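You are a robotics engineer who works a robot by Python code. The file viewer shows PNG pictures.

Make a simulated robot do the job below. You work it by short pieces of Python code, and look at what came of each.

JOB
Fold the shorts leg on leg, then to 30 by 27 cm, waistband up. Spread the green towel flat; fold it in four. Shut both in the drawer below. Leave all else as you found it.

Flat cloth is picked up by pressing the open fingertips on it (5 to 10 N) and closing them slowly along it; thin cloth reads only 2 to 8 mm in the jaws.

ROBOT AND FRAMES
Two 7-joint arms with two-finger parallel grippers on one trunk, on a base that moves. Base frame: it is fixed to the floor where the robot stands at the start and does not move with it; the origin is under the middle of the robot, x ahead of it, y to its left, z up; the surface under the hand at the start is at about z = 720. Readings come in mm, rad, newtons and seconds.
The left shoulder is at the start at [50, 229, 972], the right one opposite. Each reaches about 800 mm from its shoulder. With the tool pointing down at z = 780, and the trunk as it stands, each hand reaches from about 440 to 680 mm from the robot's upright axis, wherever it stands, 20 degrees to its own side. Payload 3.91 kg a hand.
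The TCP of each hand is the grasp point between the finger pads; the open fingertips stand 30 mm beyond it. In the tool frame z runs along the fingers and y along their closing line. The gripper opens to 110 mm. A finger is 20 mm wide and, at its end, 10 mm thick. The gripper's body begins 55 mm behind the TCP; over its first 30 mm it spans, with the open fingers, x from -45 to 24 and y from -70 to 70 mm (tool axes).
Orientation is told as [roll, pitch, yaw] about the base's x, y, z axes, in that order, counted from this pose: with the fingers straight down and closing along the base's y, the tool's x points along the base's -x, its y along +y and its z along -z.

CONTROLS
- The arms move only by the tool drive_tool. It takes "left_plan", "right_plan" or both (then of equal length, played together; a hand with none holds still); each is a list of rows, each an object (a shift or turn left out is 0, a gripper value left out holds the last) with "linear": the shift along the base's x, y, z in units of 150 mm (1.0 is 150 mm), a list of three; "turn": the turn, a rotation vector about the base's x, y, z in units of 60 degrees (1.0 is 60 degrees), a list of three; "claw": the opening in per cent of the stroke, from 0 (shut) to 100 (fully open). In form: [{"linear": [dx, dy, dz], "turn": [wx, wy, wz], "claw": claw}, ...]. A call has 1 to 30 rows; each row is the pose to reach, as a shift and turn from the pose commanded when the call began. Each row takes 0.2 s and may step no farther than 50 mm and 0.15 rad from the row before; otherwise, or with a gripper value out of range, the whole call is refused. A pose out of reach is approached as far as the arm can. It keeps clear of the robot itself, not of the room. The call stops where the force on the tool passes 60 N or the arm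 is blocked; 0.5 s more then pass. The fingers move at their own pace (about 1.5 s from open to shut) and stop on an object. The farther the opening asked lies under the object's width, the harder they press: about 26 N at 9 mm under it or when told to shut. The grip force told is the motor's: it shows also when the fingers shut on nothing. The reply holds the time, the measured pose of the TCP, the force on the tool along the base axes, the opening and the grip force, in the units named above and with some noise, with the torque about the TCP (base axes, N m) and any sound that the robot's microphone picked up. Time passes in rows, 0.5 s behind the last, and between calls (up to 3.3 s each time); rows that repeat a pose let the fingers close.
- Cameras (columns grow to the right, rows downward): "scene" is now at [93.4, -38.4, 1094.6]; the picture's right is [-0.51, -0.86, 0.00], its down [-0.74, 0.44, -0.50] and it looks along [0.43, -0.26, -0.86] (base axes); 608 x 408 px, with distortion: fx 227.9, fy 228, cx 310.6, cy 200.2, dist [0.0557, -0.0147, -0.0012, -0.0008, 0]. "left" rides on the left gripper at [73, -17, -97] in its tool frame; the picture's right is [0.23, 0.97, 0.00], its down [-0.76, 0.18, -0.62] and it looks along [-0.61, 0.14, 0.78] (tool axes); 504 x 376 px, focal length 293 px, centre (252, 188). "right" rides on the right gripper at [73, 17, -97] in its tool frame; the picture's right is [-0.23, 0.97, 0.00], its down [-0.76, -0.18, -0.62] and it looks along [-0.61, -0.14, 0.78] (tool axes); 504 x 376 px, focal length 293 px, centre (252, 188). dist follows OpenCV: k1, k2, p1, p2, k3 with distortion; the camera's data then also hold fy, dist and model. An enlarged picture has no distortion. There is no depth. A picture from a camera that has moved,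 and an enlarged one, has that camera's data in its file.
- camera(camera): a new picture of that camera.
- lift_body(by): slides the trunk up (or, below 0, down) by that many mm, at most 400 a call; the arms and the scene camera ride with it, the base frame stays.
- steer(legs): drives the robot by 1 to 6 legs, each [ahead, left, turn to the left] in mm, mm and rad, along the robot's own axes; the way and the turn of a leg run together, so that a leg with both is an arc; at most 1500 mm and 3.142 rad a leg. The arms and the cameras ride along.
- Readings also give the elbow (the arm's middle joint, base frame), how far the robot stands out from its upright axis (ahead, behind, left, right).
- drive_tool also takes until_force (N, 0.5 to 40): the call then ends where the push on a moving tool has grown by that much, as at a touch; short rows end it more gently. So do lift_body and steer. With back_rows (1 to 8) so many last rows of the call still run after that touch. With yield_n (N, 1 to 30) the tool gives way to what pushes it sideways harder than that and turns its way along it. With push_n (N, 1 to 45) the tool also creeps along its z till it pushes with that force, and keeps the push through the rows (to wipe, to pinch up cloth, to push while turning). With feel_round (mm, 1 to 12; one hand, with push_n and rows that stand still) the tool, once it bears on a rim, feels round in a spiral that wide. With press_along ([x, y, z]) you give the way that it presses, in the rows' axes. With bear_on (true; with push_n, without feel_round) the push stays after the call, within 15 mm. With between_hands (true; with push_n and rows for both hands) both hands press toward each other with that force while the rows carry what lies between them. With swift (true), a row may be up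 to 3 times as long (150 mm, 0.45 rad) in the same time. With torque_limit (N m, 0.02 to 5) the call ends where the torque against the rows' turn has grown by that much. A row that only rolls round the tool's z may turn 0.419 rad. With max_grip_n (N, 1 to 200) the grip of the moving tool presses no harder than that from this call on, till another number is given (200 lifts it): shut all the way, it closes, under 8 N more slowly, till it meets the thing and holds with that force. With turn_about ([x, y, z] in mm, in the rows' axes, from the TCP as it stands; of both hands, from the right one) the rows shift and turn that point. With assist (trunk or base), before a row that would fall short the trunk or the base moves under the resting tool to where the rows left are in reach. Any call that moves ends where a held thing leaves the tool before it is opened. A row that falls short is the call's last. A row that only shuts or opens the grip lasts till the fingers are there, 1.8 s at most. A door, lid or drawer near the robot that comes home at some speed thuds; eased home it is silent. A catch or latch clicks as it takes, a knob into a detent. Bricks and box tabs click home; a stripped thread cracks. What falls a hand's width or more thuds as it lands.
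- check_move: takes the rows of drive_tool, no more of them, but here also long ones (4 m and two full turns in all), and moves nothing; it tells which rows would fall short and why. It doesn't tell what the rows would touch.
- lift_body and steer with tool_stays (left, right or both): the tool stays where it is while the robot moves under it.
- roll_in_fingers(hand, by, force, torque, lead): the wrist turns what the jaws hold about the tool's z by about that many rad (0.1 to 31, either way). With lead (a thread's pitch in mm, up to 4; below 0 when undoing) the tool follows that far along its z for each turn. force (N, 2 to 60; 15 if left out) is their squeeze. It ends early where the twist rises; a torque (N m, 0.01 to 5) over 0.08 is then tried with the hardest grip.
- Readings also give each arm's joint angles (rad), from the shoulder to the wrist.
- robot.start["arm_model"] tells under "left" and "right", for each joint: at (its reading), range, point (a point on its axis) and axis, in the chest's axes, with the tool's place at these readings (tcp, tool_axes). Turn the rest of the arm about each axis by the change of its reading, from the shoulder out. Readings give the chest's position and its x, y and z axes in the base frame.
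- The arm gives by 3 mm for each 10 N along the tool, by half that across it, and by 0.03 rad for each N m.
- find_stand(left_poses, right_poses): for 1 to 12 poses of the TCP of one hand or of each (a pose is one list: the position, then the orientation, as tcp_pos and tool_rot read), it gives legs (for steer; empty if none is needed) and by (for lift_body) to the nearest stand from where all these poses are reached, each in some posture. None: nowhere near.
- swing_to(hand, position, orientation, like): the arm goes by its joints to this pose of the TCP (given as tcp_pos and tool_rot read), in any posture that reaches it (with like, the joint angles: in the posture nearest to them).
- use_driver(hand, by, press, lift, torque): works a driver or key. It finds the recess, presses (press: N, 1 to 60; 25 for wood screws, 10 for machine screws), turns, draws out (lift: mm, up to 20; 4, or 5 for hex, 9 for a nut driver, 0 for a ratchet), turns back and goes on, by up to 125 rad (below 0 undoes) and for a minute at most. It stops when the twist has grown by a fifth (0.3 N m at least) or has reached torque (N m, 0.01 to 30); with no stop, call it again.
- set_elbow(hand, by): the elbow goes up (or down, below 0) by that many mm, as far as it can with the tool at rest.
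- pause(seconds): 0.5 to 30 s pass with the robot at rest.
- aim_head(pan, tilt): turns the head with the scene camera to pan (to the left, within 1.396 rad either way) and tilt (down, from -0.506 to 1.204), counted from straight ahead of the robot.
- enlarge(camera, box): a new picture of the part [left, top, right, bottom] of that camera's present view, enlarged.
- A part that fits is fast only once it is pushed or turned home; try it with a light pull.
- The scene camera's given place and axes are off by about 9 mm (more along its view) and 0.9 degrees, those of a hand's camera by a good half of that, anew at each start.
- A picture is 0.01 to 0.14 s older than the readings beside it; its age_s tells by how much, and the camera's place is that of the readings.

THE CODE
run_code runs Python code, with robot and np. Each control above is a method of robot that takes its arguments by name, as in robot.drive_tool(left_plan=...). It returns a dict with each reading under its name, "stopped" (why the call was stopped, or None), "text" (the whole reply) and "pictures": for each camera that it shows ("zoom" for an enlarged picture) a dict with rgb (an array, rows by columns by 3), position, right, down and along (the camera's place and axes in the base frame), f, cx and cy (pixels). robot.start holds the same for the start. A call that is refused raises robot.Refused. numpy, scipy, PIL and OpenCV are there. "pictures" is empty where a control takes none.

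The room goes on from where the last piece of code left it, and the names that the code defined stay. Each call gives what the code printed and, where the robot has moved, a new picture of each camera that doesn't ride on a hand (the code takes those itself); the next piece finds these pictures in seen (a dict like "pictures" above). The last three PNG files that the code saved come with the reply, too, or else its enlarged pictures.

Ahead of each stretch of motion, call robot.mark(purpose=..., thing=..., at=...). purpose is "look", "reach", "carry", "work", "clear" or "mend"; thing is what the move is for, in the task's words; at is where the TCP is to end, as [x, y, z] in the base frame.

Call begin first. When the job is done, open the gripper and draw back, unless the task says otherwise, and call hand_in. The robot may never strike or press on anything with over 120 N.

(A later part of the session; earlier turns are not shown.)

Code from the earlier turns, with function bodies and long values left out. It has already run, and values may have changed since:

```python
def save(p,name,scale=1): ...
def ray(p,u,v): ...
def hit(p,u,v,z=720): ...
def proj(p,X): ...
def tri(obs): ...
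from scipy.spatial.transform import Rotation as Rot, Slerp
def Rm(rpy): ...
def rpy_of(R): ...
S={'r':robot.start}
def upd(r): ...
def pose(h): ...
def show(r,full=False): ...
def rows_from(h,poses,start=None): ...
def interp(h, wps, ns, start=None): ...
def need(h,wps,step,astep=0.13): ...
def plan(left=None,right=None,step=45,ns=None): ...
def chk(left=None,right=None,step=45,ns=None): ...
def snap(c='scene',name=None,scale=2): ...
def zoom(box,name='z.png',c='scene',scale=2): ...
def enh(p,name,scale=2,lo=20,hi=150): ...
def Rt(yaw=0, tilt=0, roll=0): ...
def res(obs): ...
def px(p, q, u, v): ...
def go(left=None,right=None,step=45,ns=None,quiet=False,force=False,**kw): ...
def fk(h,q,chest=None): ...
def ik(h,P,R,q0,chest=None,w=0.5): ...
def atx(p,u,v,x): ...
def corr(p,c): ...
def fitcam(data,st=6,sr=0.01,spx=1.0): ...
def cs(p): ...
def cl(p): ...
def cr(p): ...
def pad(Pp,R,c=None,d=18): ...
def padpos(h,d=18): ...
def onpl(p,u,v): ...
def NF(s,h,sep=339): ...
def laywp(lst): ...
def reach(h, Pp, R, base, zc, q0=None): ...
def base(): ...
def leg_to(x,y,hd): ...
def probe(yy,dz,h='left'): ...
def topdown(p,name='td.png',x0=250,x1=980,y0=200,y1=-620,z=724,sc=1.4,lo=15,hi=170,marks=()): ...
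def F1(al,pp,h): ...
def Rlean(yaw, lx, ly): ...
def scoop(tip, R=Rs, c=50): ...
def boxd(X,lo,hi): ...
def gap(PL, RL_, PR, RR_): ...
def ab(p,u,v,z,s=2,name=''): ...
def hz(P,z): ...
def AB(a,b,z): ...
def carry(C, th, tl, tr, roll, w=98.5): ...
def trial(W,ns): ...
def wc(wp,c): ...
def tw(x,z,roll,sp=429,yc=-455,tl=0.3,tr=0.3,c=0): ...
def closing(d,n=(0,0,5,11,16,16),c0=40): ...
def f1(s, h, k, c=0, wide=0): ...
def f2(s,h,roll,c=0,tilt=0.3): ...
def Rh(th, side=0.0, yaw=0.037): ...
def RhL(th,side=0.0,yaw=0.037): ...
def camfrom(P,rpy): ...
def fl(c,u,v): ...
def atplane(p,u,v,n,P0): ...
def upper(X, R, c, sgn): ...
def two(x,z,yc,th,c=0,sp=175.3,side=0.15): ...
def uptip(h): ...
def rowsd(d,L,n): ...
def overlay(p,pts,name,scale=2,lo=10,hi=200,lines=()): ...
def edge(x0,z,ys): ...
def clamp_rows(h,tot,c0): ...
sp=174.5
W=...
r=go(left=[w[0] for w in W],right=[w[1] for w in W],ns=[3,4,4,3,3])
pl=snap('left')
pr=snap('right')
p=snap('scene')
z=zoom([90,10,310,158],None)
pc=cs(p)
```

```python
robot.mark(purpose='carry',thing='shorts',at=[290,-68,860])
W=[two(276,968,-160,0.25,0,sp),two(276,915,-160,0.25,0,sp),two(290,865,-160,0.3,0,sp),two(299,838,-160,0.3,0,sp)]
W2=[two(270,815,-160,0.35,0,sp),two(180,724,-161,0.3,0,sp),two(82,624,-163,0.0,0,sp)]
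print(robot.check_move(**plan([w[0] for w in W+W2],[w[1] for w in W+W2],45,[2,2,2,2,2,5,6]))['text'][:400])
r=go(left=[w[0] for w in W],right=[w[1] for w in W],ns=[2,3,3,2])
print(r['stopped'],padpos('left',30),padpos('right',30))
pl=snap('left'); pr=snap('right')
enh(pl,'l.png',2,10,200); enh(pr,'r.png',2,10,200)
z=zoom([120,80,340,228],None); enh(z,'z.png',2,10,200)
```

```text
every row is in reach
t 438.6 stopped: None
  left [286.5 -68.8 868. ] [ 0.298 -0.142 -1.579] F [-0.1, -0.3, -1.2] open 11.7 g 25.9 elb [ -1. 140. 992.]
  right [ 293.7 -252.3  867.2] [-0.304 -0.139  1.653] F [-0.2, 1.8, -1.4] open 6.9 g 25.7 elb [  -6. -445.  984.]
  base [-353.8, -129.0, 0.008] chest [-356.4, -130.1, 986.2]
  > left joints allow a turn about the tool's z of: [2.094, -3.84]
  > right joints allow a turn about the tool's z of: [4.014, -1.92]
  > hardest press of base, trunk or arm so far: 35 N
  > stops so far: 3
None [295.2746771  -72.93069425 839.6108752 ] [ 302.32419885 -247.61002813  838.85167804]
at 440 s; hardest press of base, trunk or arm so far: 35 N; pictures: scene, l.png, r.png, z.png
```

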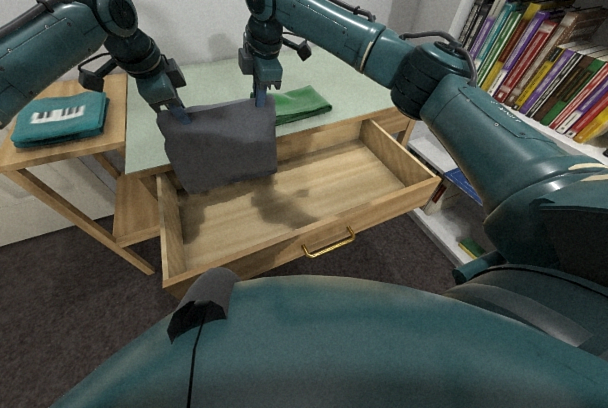

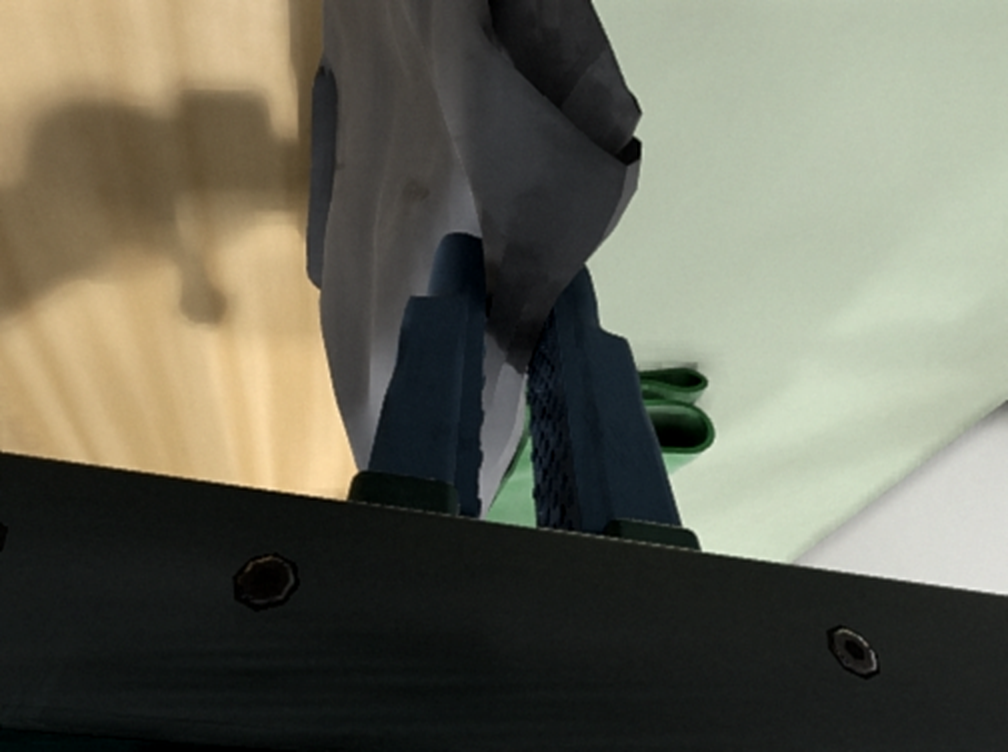

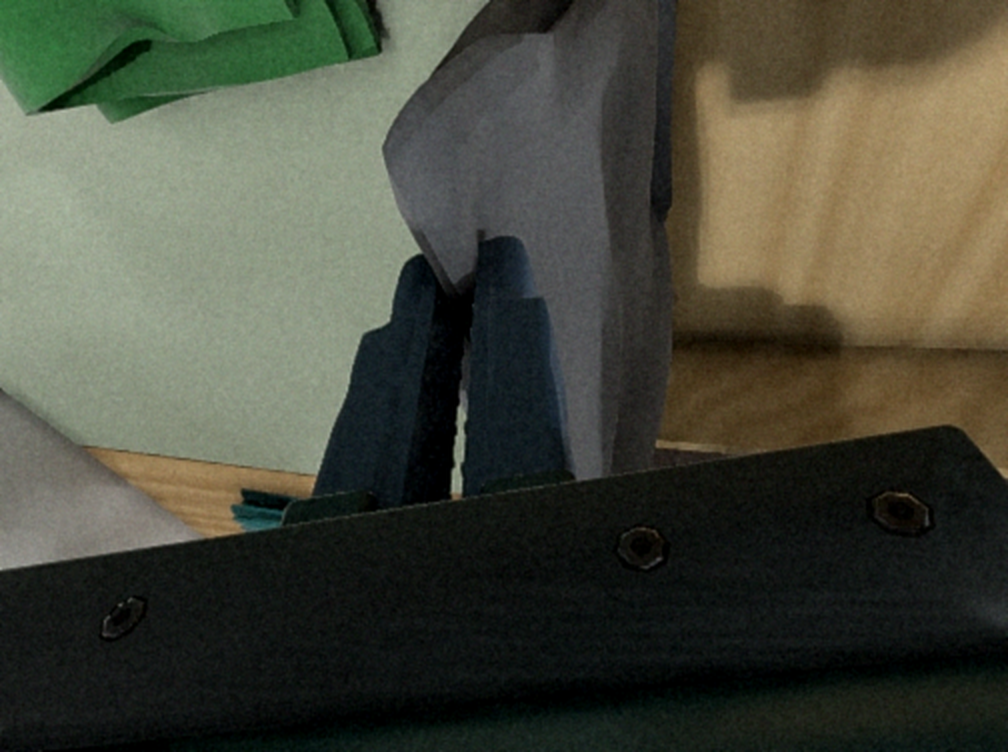

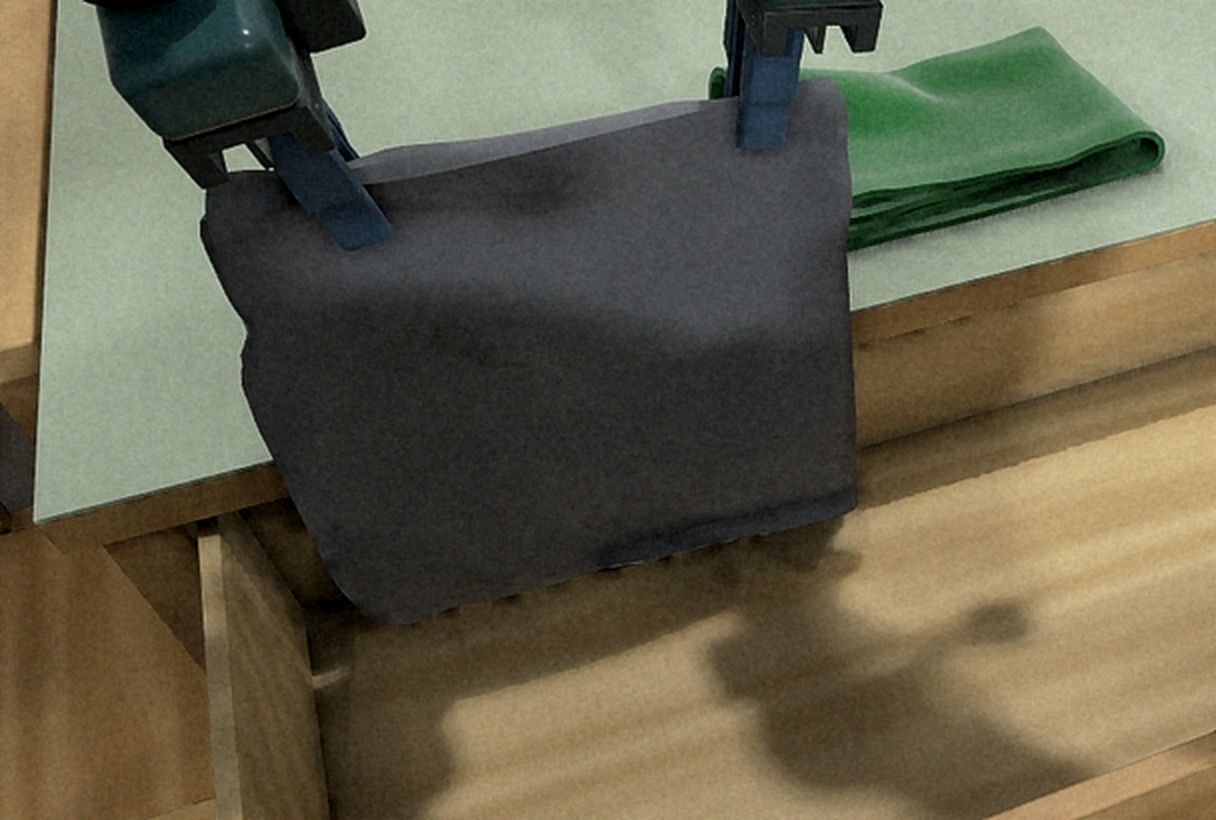

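```python
zc=cs(z)
for x in (260,275,290):
    print(x,[atx(zc,u/2,v/2,x).round(0) for u,v in [(400,624),(600,570),(854,510)]])
print([hit(zc,u/2,v/2,585).round(0) for u,v in [(310,625),(330,810),(860,445),(1210,350),(400,624),(600,570),(854,510)]])
```

```text
260 [array([260., -13., 639.]), array([ 260., -114.,  640.]), array([ 260., -254.,  634.])]
275 [array([275.,  -9., 625.]), array([ 275., -113.,  625.]), array([ 275., -257.,  620.])]
290 [array([290.,  -5., 610.]), array([ 290., -112.,  611.]), array([ 290., -260.,  605.])]
[array([334.,  50., 585.]), array([199.,  45., 585.]), array([ 368., -285.,  585.]), array([ 374., -542.,  585.]), array([317.,   2., 585.]), array([ 317., -110.,  585.]), array([ 311., -264.,  585.])]
at 440 s; hardest press of base, trunk or arm so far: 35 N; pictures: none, as the robot has not moved
```

```python
robot.mark(purpose='carry',thing='shorts',at=[85,-72,652])
W2=[two(274,812,-160,0.38,0,sp),two(246,785,-160.5,0.42,0,sp),two(170,709,-162,0.35,0,sp),two(120,657,-163.5,0.15,0,sp),two(88,624,-164.5,0.02,0,sp)]
r=go(left=[w[0] for w in W2],right=[w[1] for w in W2],ns=[1,1,4,3,3])
print(r['stopped'],padpos('left',30),padpos('right',30))
pl=snap('left'); pr=snap('right')
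enh(pl,'l.png',2,10,200); enh(pr,'r.png',2,10,200)
z=zoom([120,130,340,278],None); enh(z,'z.png',2,10,200)
```

```text
t 443.1 stopped: None
  left [ 83.6 -72.4 653.7] [ 0.03  -0.152 -1.538] F [0.6, -1.1, -0.3] open 11.7 g 26.1 elb [-47. 228. 878.]
  right [  90.1 -256.2  653.5] [-0.023 -0.157  1.611] F [-0.2, 1.9, -0.1] open 6.6 g 26.1 elb [ -74. -537.  878.]
  base [-353.7, -129.0, 0.008] chest [-356.8, -130.6, 984.7]
  > left joints allow a turn about the tool's z of: [2.618, -4.014]
  > right joints allow a turn about the tool's z of: [3.665, -2.443]
  > hardest press of base, trunk or arm so far: 35 N
  > stops so far: 3
None [ 84.64826342 -76.90846869 624.05923662] [  90.60089998 -251.48662498  623.87681322]
at 443 s; hardest press of base, trunk or arm so far: 35 N; pictures: scene, l.png, r.png, z.png
```

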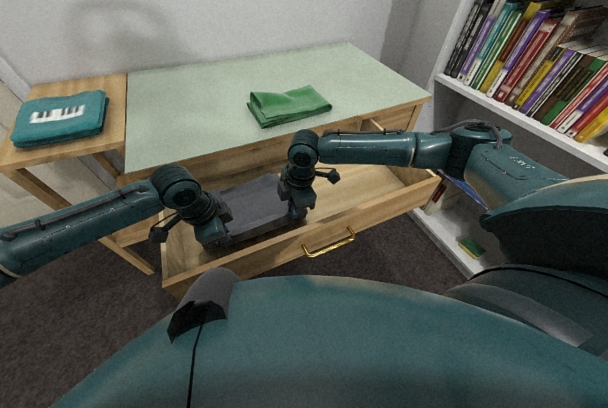

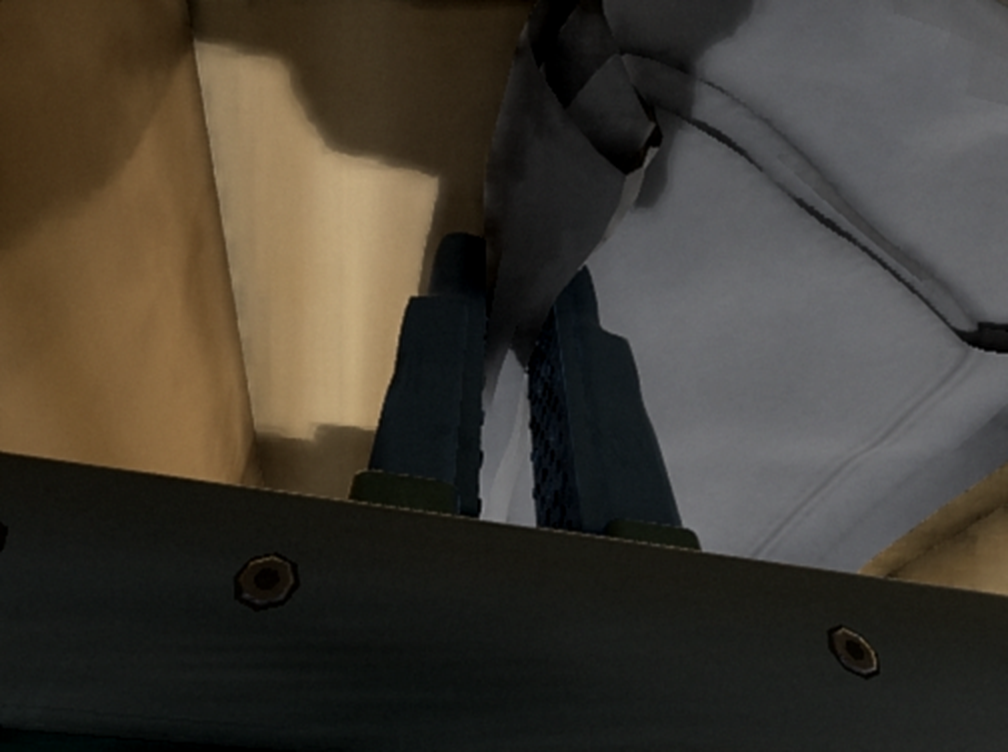

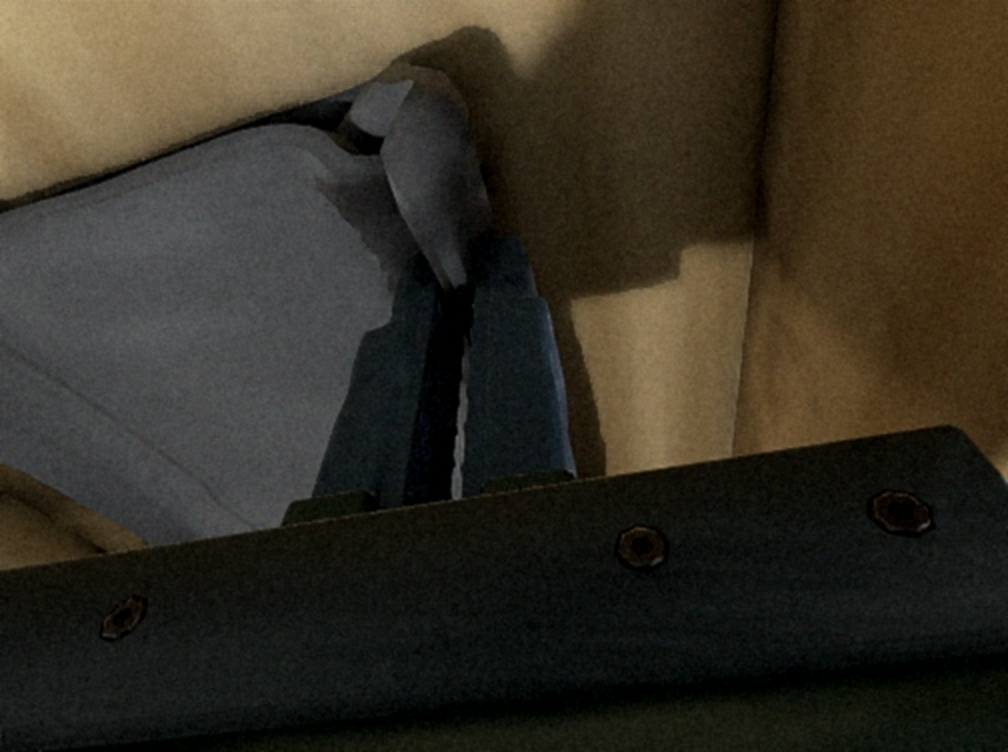

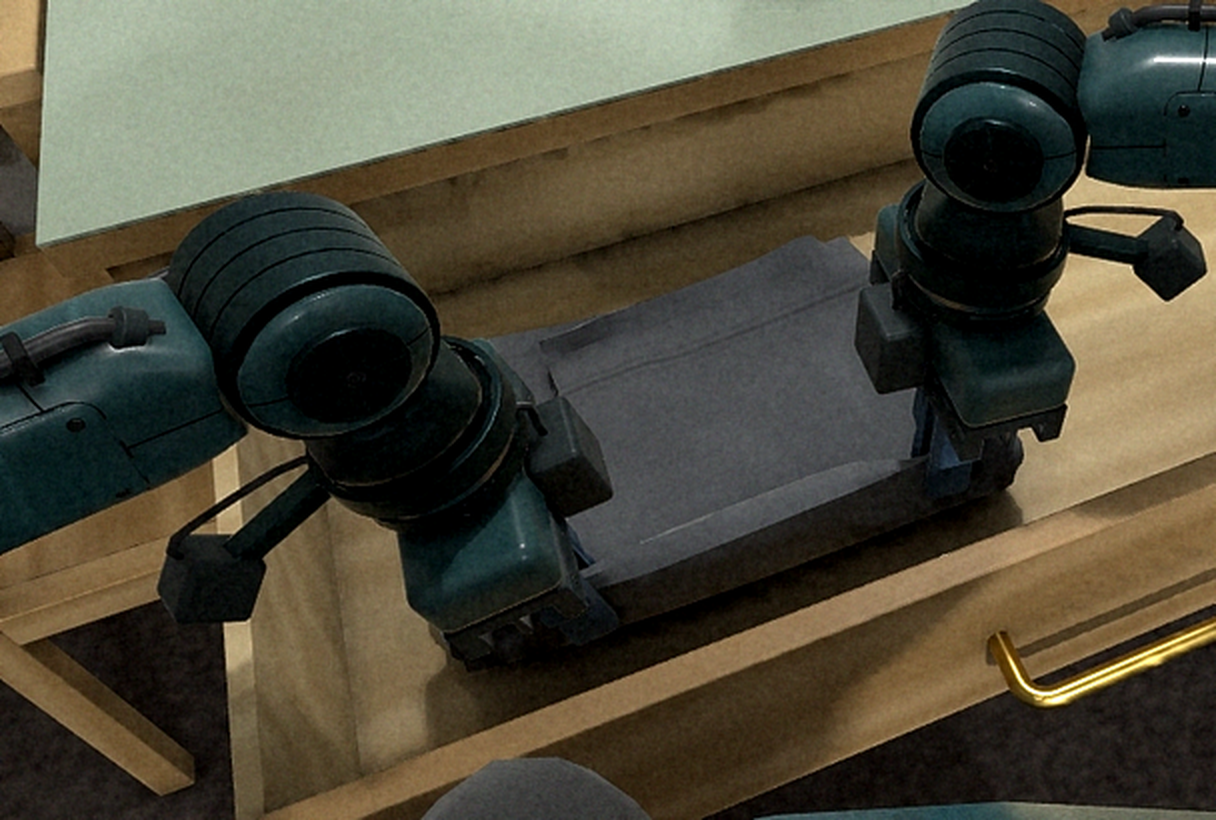

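```python
robot.mark(purpose='clear',thing='shorts',at=[70,-72,760])
W=[two(84,624,-164.6,0.02,18,sp),two(78,624,-164.8,0.02,33,sp),two(72,626,-165,0.0,48,sp),two(70,634,-165,0.0,52,sp),two(70,660,-165,0.0,52,sp),two(78,730,-165,0.1,52,sp)]
r=go(left=[w[0] for w in W],right=[w[1] for w in W],ns=[1,1,1,1,2,3])
print(r['stopped'],padpos('left',30),padpos('right',30))
pl=snap('left'); pr=snap('right')
enh(pl,'l.png',2,10,200); enh(pr,'r.png',2,10,200)
z=zoom([120,130,340,278],None); enh(z,'z.png',2,10,200)
```

```text
t 446.0 stopped: None
  left [ 72.7 -74.4 758.3] [ 0.094 -0.147 -1.546] F [0.1, 0.5, 0.1] open 57.0 g 0.1 elb [-37. 239. 927.]
  right [  78.9 -257.2  758.9] [-0.097 -0.145  1.618] F [0.5, 0.7, -0.6] open 57.0 g 0.0 elb [ -71. -554.  923.]
  base [-353.8, -129.0, 0.008] chest [-356.7, -130.6, 984.4]
  > left joints allow a turn about the tool's z of: [2.793, -3.491]
  > right joints allow a turn about the tool's z of: [3.491, -2.618]
  > hardest press of base, trunk or arm so far: 35 N
  > stops so far: 3
None [ 75.62344954 -78.70357513 728.75456577] [  81.59862274 -252.75331335  729.35436727]
at 446 s; hardest press of base, trunk or arm so far: 35 N; pictures: scene, l.png, r.png, z.png
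```

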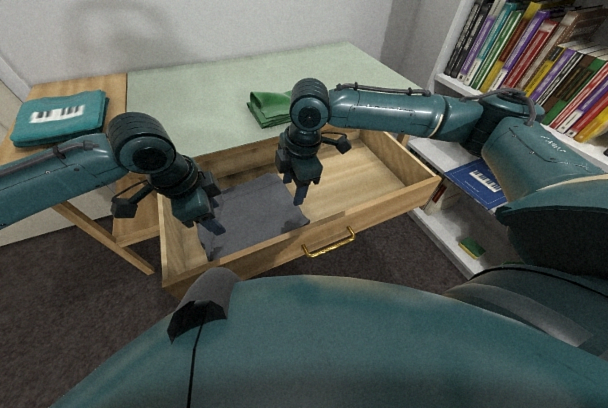

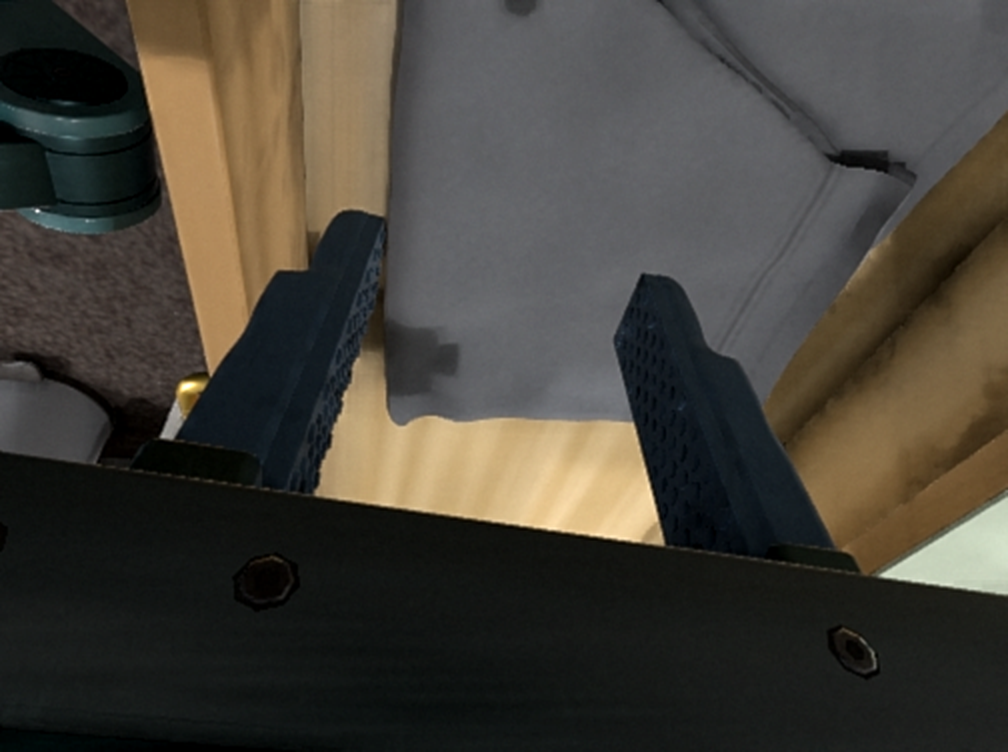

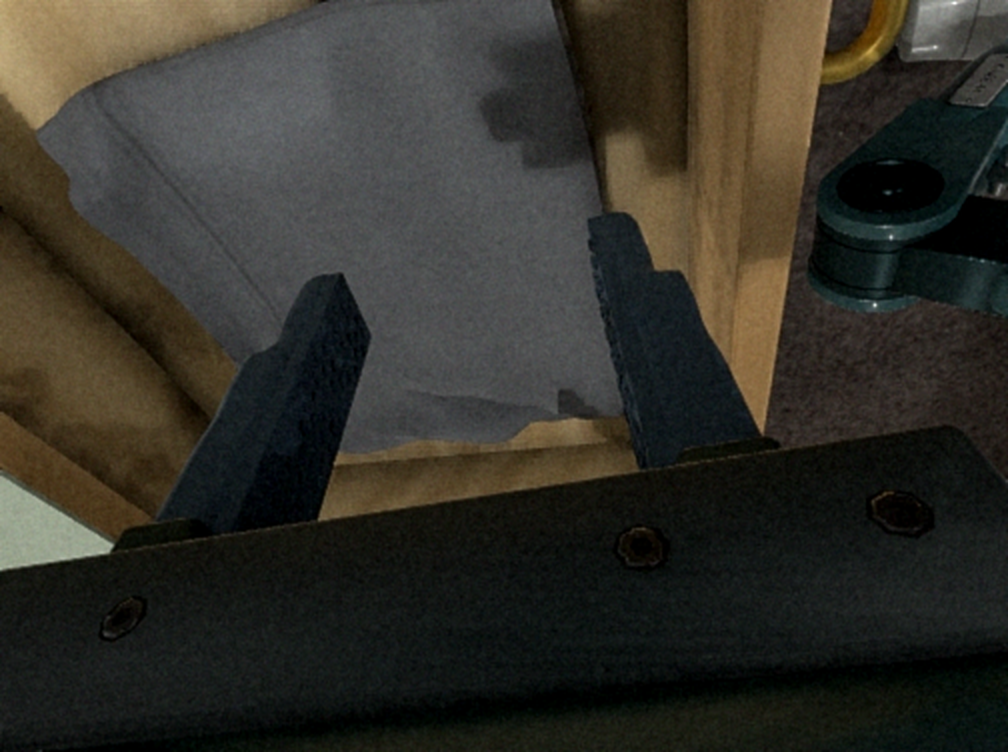

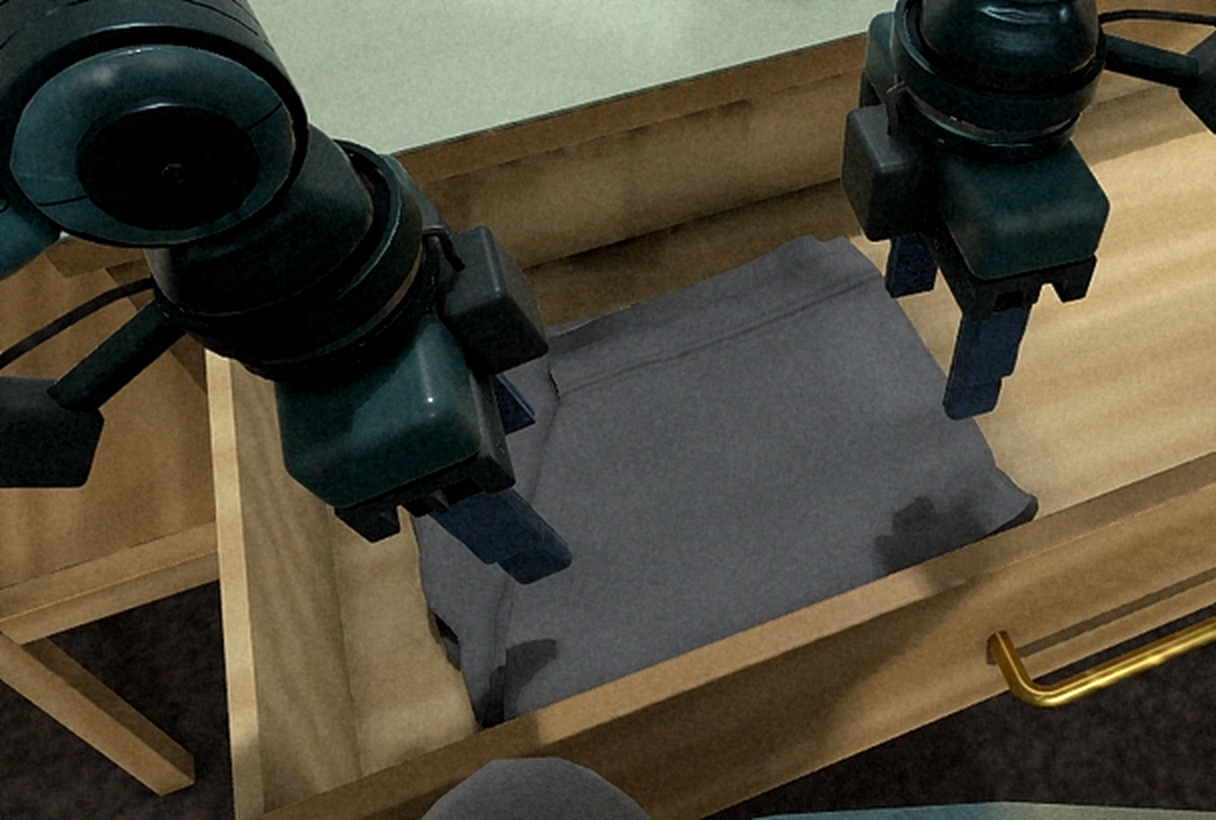

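```python
zc=cs(z); plc=cl(pl); prc=cr(pr)
topdown(zc,'a.png',x0=-20,x1=380,y0=80,y1=-340,z=597,sc=2.2,lo=10,hi=170)
topdown(plc,'b.png',x0=-20,x1=380,y0=80,y1=-340,z=597,sc=2.2,lo=10,hi=200)
topdown(prc,'c.png',x0=-20,x1=380,y0=80,y1=-340,z=597,sc=2.2,lo=10,hi=170)
print(plc['position'],prc['position'])
for yy in (-60,-80,-100,-130):
    print('L',yy,atplane(plc,65/2,75/2,[0,1,0],[0,yy,0]).round(0),atplane(plc,160/2,170/2,[0,1,0],[0,yy-40,0]).round(0))
for yy in (-200,-180,-160,-130):
    print('R',yy,atplane(prc,890/2,185/2,[0,1,0],[0,yy,0]).round(0),atplane(prc,810/2,260/2,[0,1,0],[0,yy+40,0]).round(0))
```

```text
[ 47.24055161   3.13579043 832.87450075] [  51.2956578  -336.99506717  837.49888904]
L -60 [-15. -60. 712.] [ -16. -100.  677.]
L -80 [-35. -80. 674.] [ -28. -120.  646.]
L -100 [ -55. -100.  636.] [ -40. -140.  616.]
L -130 [ -85. -130.  578.] [ -58. -170.  571.]
R -200 [ -54. -200.  635.] [ -36. -160.  624.]
R -180 [ -69. -180.  605.] [ -46. -140.  600.]
R -160 [ -84. -160.  576.] [ -56. -120.  576.]
R -130 [-107. -130.  531.] [-71. -90. 540.]
at 446 s; hardest press of base, trunk or arm so far: 35 N; pictures: a.png, b.png, c.png
```

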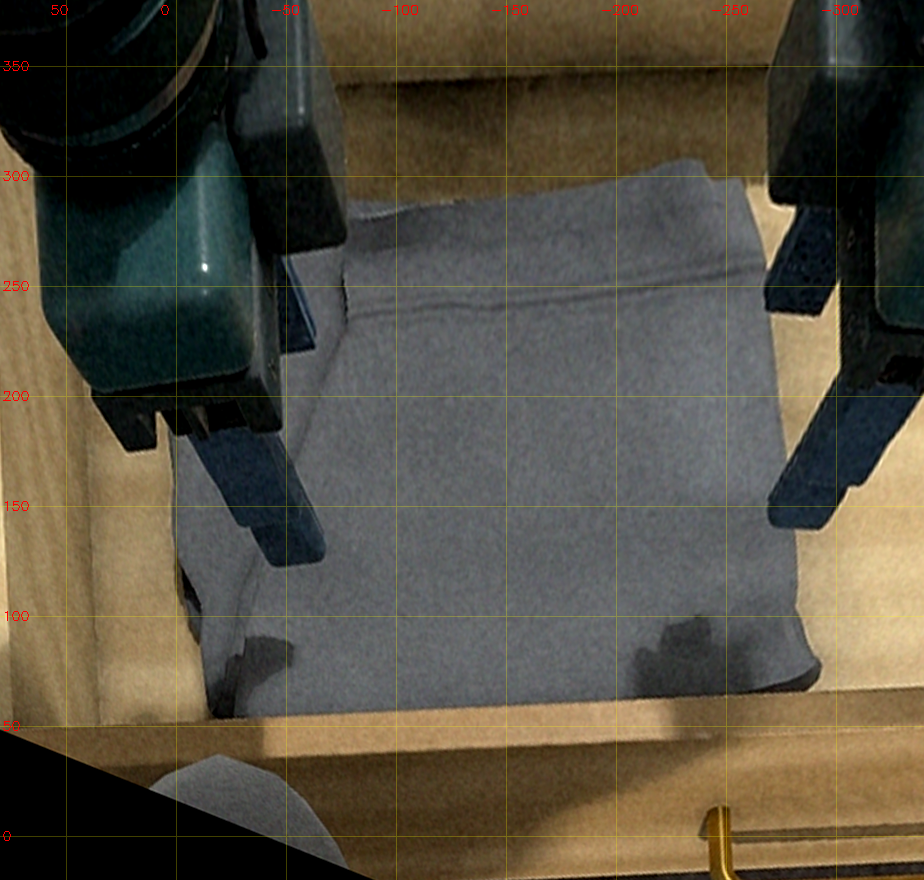

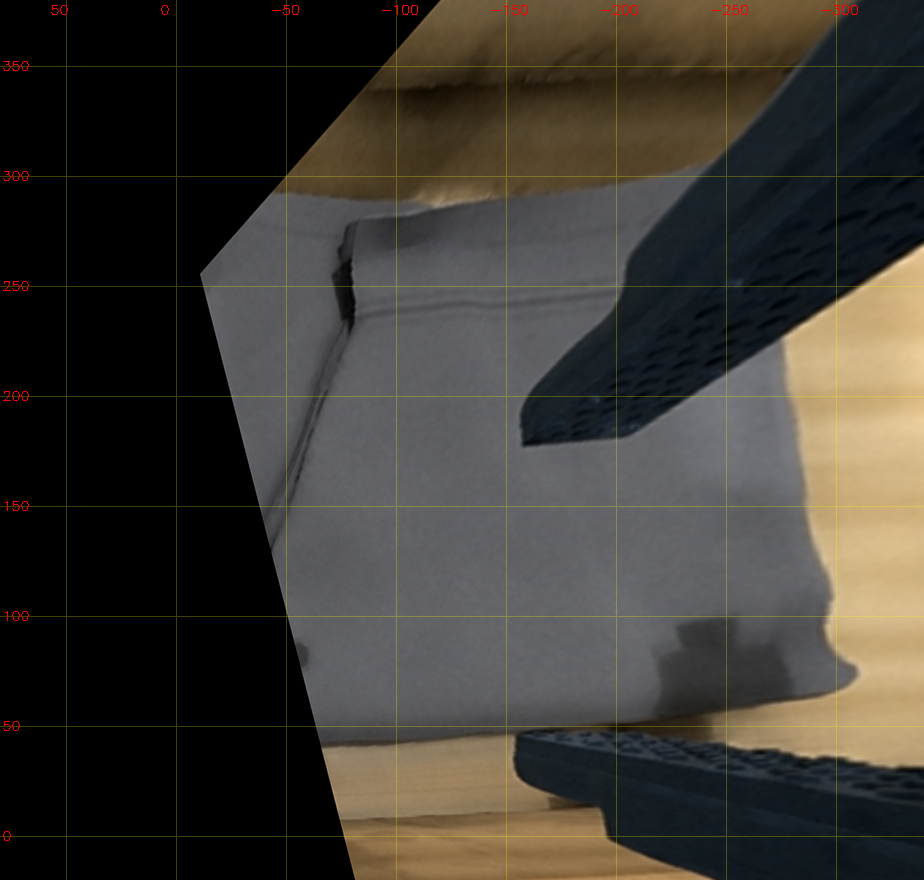

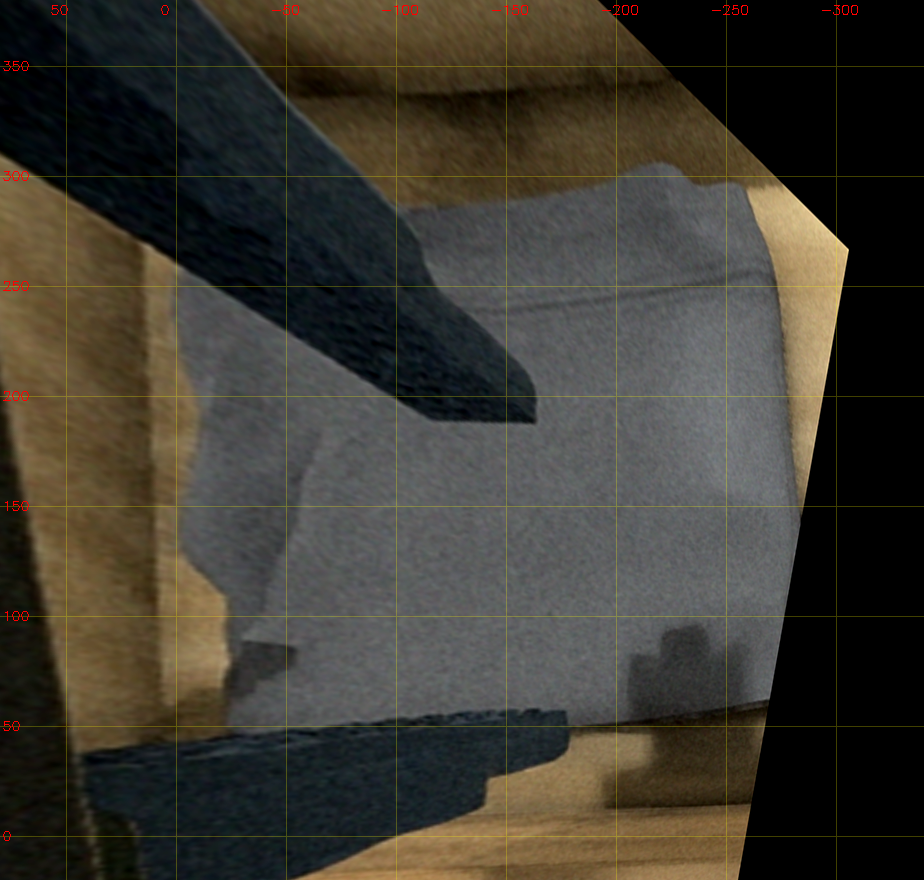

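```python
zr0=zoom([344,0,504,180],'zr.png',c='right',scale=2); zl0=zoom([0,0,160,250],'zl.png',c='left',scale=2)
enh(zr0,'zr.png',2,0,130); enh(zl0,'zl.png',2,0,130)
pr0,pl0=pr,pl
```

```text
at 446 s; hardest press of base, trunk or arm so far: 35 N; pictures: zr.png, zl.png
```

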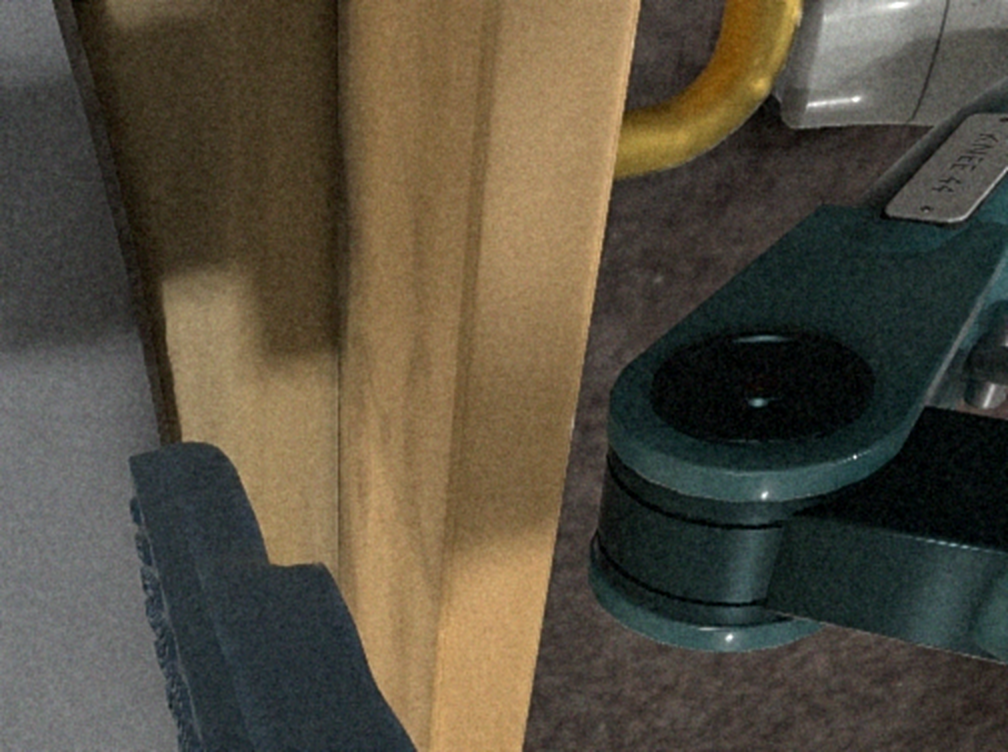

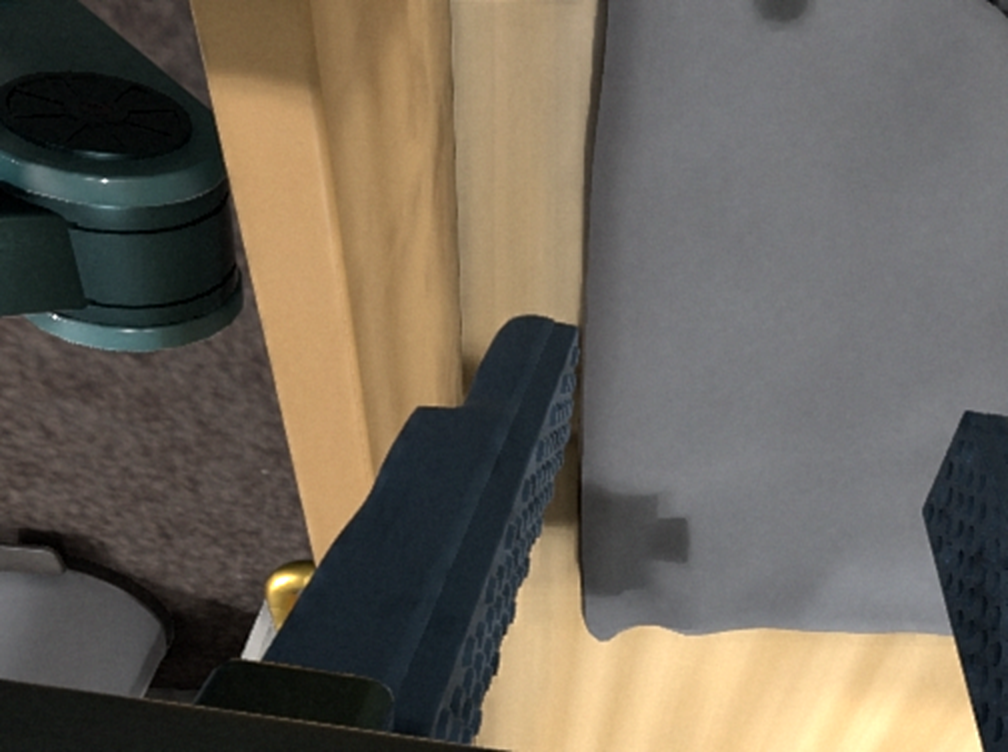

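```python
from scipy.optimize import least_squares
ZR=cr(zr0); ZL=cl(zl0)
def circ(x,y,z,rho): 
    a=np.linspace(0,2*np.pi,200); return np.stack([x+rho*np.cos(a),np.full_like(a,y),z+rho*np.sin(a)],1)
def f(q):
    x,yc,z,w,rho=q; e=[]
    e+=list(proj(ZR,np.array([[x,yc-w,z]]))[0]-[762/2,388/2]); e+=list(proj(ZL,np.array([[x,yc+w,z]]))[0]-[98/2,114/2])
    c=proj(ZR,circ(x,yc+w-5,z,rho)); e+=[c[:,1].max()-650/2,c[:,0].min()-590/2]
    c=proj(ZR,circ(x,yc-w+5,z,rho)); e+=[c[:,0].min()-610/2]
    c=proj(ZL,circ(x,yc-w+5,z,rho)); e+=[c[:,1].max()-351/2,c[:,0].max()-242/2]
    return e
s=least_squares(f,[-100,-130,500,40,40]); print(s.x.round(1),np.round(s.fun,1))
for P_ in (ZL,ZR): print(P_['position'],P_['along'],P_['f'],P_['cx'],P_['cy'])
print(hit(ZL,60/2,600/2,150),hit(ZL,170/2,630/2,150),hit(ZL,170/2,630/2,0),hit(ZR,790/2,125/2,100),hit(ZR,790/2,125/2,0))
print(res([(ZL,290/2,585/2),(ZR,700/2,100/2)]))
```

```text
[ -73.6 -147.2  598.4   27.2   25.8] [ 2.   0.9  1.7  0.6  0.5 -3.1  5.7 -2.1  4.7]
[ 47.24055161   3.13579043 832.87450075] [ 0.22927688 -0.70968679 -0.66627124] 440.1 379.0 282.8
[  51.2956578  -336.99506717  837.49888904] [ 0.18304121  0.72833444 -0.66037571] 611.3 -22.4 392.7
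[-485.4488978  -945.04814931  150.        ] [-379.70328759 -980.86652711  150.        ] [ -473.48563824 -1197.01216949     0.        ] [-301.5385414    -2.03241024  100.        ] [-349.38053879   43.38632353    0.        ]
(array([ -33.8, -250.1,  633.6]), [array([ 2.1, -0.4]), array([ 4.6, -0.1])])
at 446 s; hardest press of base, trunk or arm so far: 35 N; pictures: none, as the robot has not moved
```

```python
def f2(q):
    x,yc,z,a,L,rho=q; e=[]
    e+=list(proj(ZR,np.array([[x,yc+a,z]]))[0]-[762/2,388/2]); e+=list(proj(ZL,np.array([[x,yc-a,z]]))[0]-[98/2,114/2])
    c=proj(ZR,circ(x,yc+a+L-8,z,rho)); e+=[c[:,1].max()-650/2,c[:,0].min()-590/2]
    c=proj(ZR,circ(x,yc+a+8,z,rho)); e+=[c[:,0].min()-610/2]
    c=proj(ZL,circ(x,yc-a-L+8,z,rho)); e+=[c[:,1].max()-351/2,c[:,0].max()-242/2]
    e+=[(yc+130)*1.0]
    return e
s=least_squares(f2,[-190,-130,368,100,100,50]); print(s.x.round(1),np.round(s.fun,1))
print(robot.start['text'][:1200])
```

```text
[-192.1 -130.1  370.3  110.3  105.3   50.5] [ 1.2  0.4  0.8  1.   0.7 -3.9  5.4 -2.3  3.4 -0.1]
t: 0.0
left_tcp_pos: [350.1, -57.4, 767.3]
left_tool_rot: [-0.003, 0.003, 0.009]
left_contact_force: [0.0, 0.0, 0.0]
left_wrist_torque: [0.0, 0.0, 0.0]
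left_opening: 110.1
left_grasp_force: 0.1
left_joint angles: [1.414, 0.106, -1.468, 1.78, 1.436, -1.682, 1.665]
left_elbow: [357.2, 242.2, 924.7]
right_tcp_pos: [298.0, -369.1, 850.1]
right_tool_rot: [-0.004, 0.005, -0.009]
right_contact_force: [0.0, 0.0, 0.0]
right_wrist_torque: [0.0, 0.0, 0.0]
right_opening: 110.1
right_grasp_force: 0.0
right_joint angles: [0.257, 1.927, -0.176, 2.272, 1.895, -1.428, 0.607]
right_elbow: [42.1, -521.0, 1078.1]
trunk travel left (down, up): [-192.0, 311.0]
robot x, y, heading: [3.7, -0.6, 0.001]
stands out: [410.0, 300.0, 300.0, 590.0]
chest position: [-0.1, -0.0, 972.0]
chest axes: [[1.0, 0.0, 0.0], [0.0, 1.0, 0.0], [0.0, 0.0, 1.0]]
head pan, tilt: [-0.539, 1.044]
at 446 s; hardest press of base, trunk or arm so far: 35 N; pictures: none, as the robot has not moved
```

```python
def rpy(R):
    R0=np.diag([-1,1,-1.]); return Rot.from_matrix(R@R0.T).as_euler('xyz')
print(rpy(pose('left')[1]),S['r']['left_tool_rot'])
th=0.85; spT=150
TL=[upper([417,-305,731],RhL(th,0.15),100,1),two(318,727,-380,th,0,spT)[0],two(300,900,-400,0.4,0,spT)[0],two(250,770,-455,0.3,0,spT)[0],two(120,624,-460,0.1,0,spT)[0]]
TR=[upper([430,-455,731],Rh(th,0.15),100,-1),two(318,727,-380,th,0,spT)[1],two(300,900,-400,0.4,0,spT)[1],two(250,770,-455,0.3,0,spT)[1],two(120,624,-460,0.1,0,spT)[1]]
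print(robot.find_stand(left_poses=[list(w[0])+list(rpy(w[1])) for w in TL],right_poses=[list(w[0])+list(rpy(w[1])) for w in TR])['text'])
ql=S['r']['left_joint angles']; qr=S['r']['right_joint angles']
for b in [(-320,-230,-0.15),(-300,-230,-0.2),(-300,-260,-0.15),(-280,-240,-0.25),(-280,-300,-0.1),(-260,-340,0)]:
    print(b,[reach('left',w[0]+w[1][:,2]*18,w[1],b,985,ql)[0] for w in TL],[reach('right',w[0]+w[1][:,2]*18,w[1],b,985,qr)[0] for w in TR])
```

```text
[ 0.094 -0.147 -1.546] [0.094, -0.147, -1.546]
legs: [[75.0, -225.0, 0.0]]
by: 0.0
(-320, -230, -0.15) [np.float64(0.0), np.float64(0.0), np.float64(0.0), np.float64(0.0), np.float64(0.0)] [np.float64(0.0), np.float64(0.0), np.float64(0.0), np.float64(0.0), np.float64(0.0)]
(-300, -230, -0.2) [np.float64(0.0), np.float64(0.0), np.float64(0.0), np.float64(0.0), np.float64(0.0)] [np.float64(0.0), np.float64(0.0), np.float64(0.0), np.float64(0.0), np.float64(0.0)]
(-300, -260, -0.15) [np.float64(0.0), np.float64(0.0), np.float64(0.0), np.float64(0.0), np.float64(0.0)] [np.float64(0.0), np.float64(0.0), np.float64(0.0), np.float64(0.0), np.float64(0.0)]
(-280, -240, -0.25) [np.float64(0.0), np.float64(0.0), np.float64(0.0), np.float64(0.0), np.float64(0.0)] [np.float64(0.0), np.float64(0.0), np.float64(0.0), np.float64(0.0), np.float64(0.0)]
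(-280, -300, -0.1) [np.float64(0.0), np.float64(0.0), np.float64(0.0), np.float64(0.0), np.float64(0.0)] [np.float64(0.0), np.float64(0.0), np.float64(0.0), np.float64(0.0), np.float64(0.0)]
(-260, -340, 0) [np.float64(0.0), np.float64(0.0), np.float64(0.0), np.float64(0.0), np.float64(0.0)] [np.float64(0.0), np.float64(0.0), np.float64(0.0), np.float64(0.0), np.float64(0.0)]
at 446 s; hardest press of base, trunk or arm so far: 35 N; pictures: scene
```

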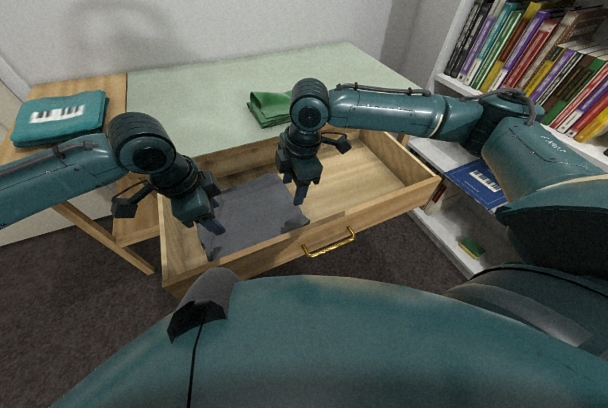

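```python
robot.mark(purpose='reach',thing='green towel',at=[127,-284,758])
r=upd(robot.steer(legs=[leg_to(-305,-262,-0.17)])); show(r); print(r['stopped'])
p=snap('scene','s.png')
```

```text
t 447.9 stopped: None
  left [ 111.1 -289.   758.4] [ 0.094 -0.147 -1.726] F [0.2, 0.3, 0.2] open 57.0 g 0.1 elb [ 59.  38. 927.]
  right [  84.7 -470.2  759.4] [-0.098 -0.145  1.44 ] F [0.3, 0.1, -0.2] open 57.0 g 0.1 elb [-115. -736.  923.]
  base [-321.7, -267.8, -0.165] chest [-321.1, -268.3, 984.3]
  > hardest press of base, trunk or arm so far: 35 N
  > stops so far: 3
None
at 448 s; hardest press of base, trunk or arm so far: 35 N; pictures: scene, s.png
```

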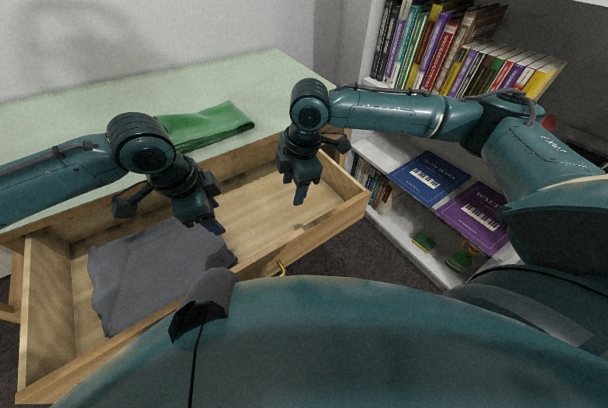

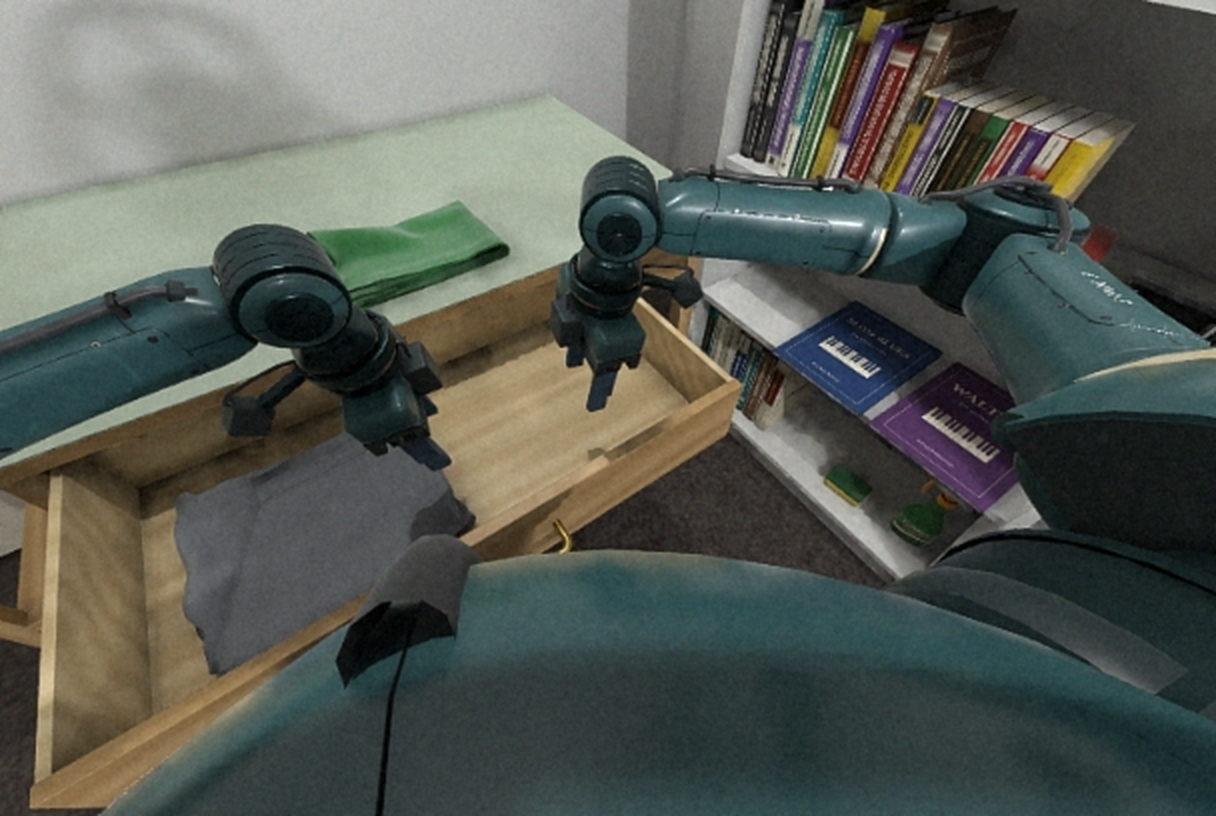

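```python
z1=zoom([70,200,250,345],None); enh(z1,'z1.png',2,10,170)
topdown(cs(z1),'a.png',x0=-20,x1=380,y0=80,y1=-340,z=595,sc=2.2,lo=10,hi=170)
z2=zoom([140,85,290,186],None); 
topdown(cs(z2),'b.png',x0=280,x1=640,y0=-200,y1=-600,z=722,sc=2.4,lo=10,hi=200)
```

```text
at 448 s; hardest press of base, trunk or arm so far: 35 N; pictures: z1.png, a.png, b.png
```

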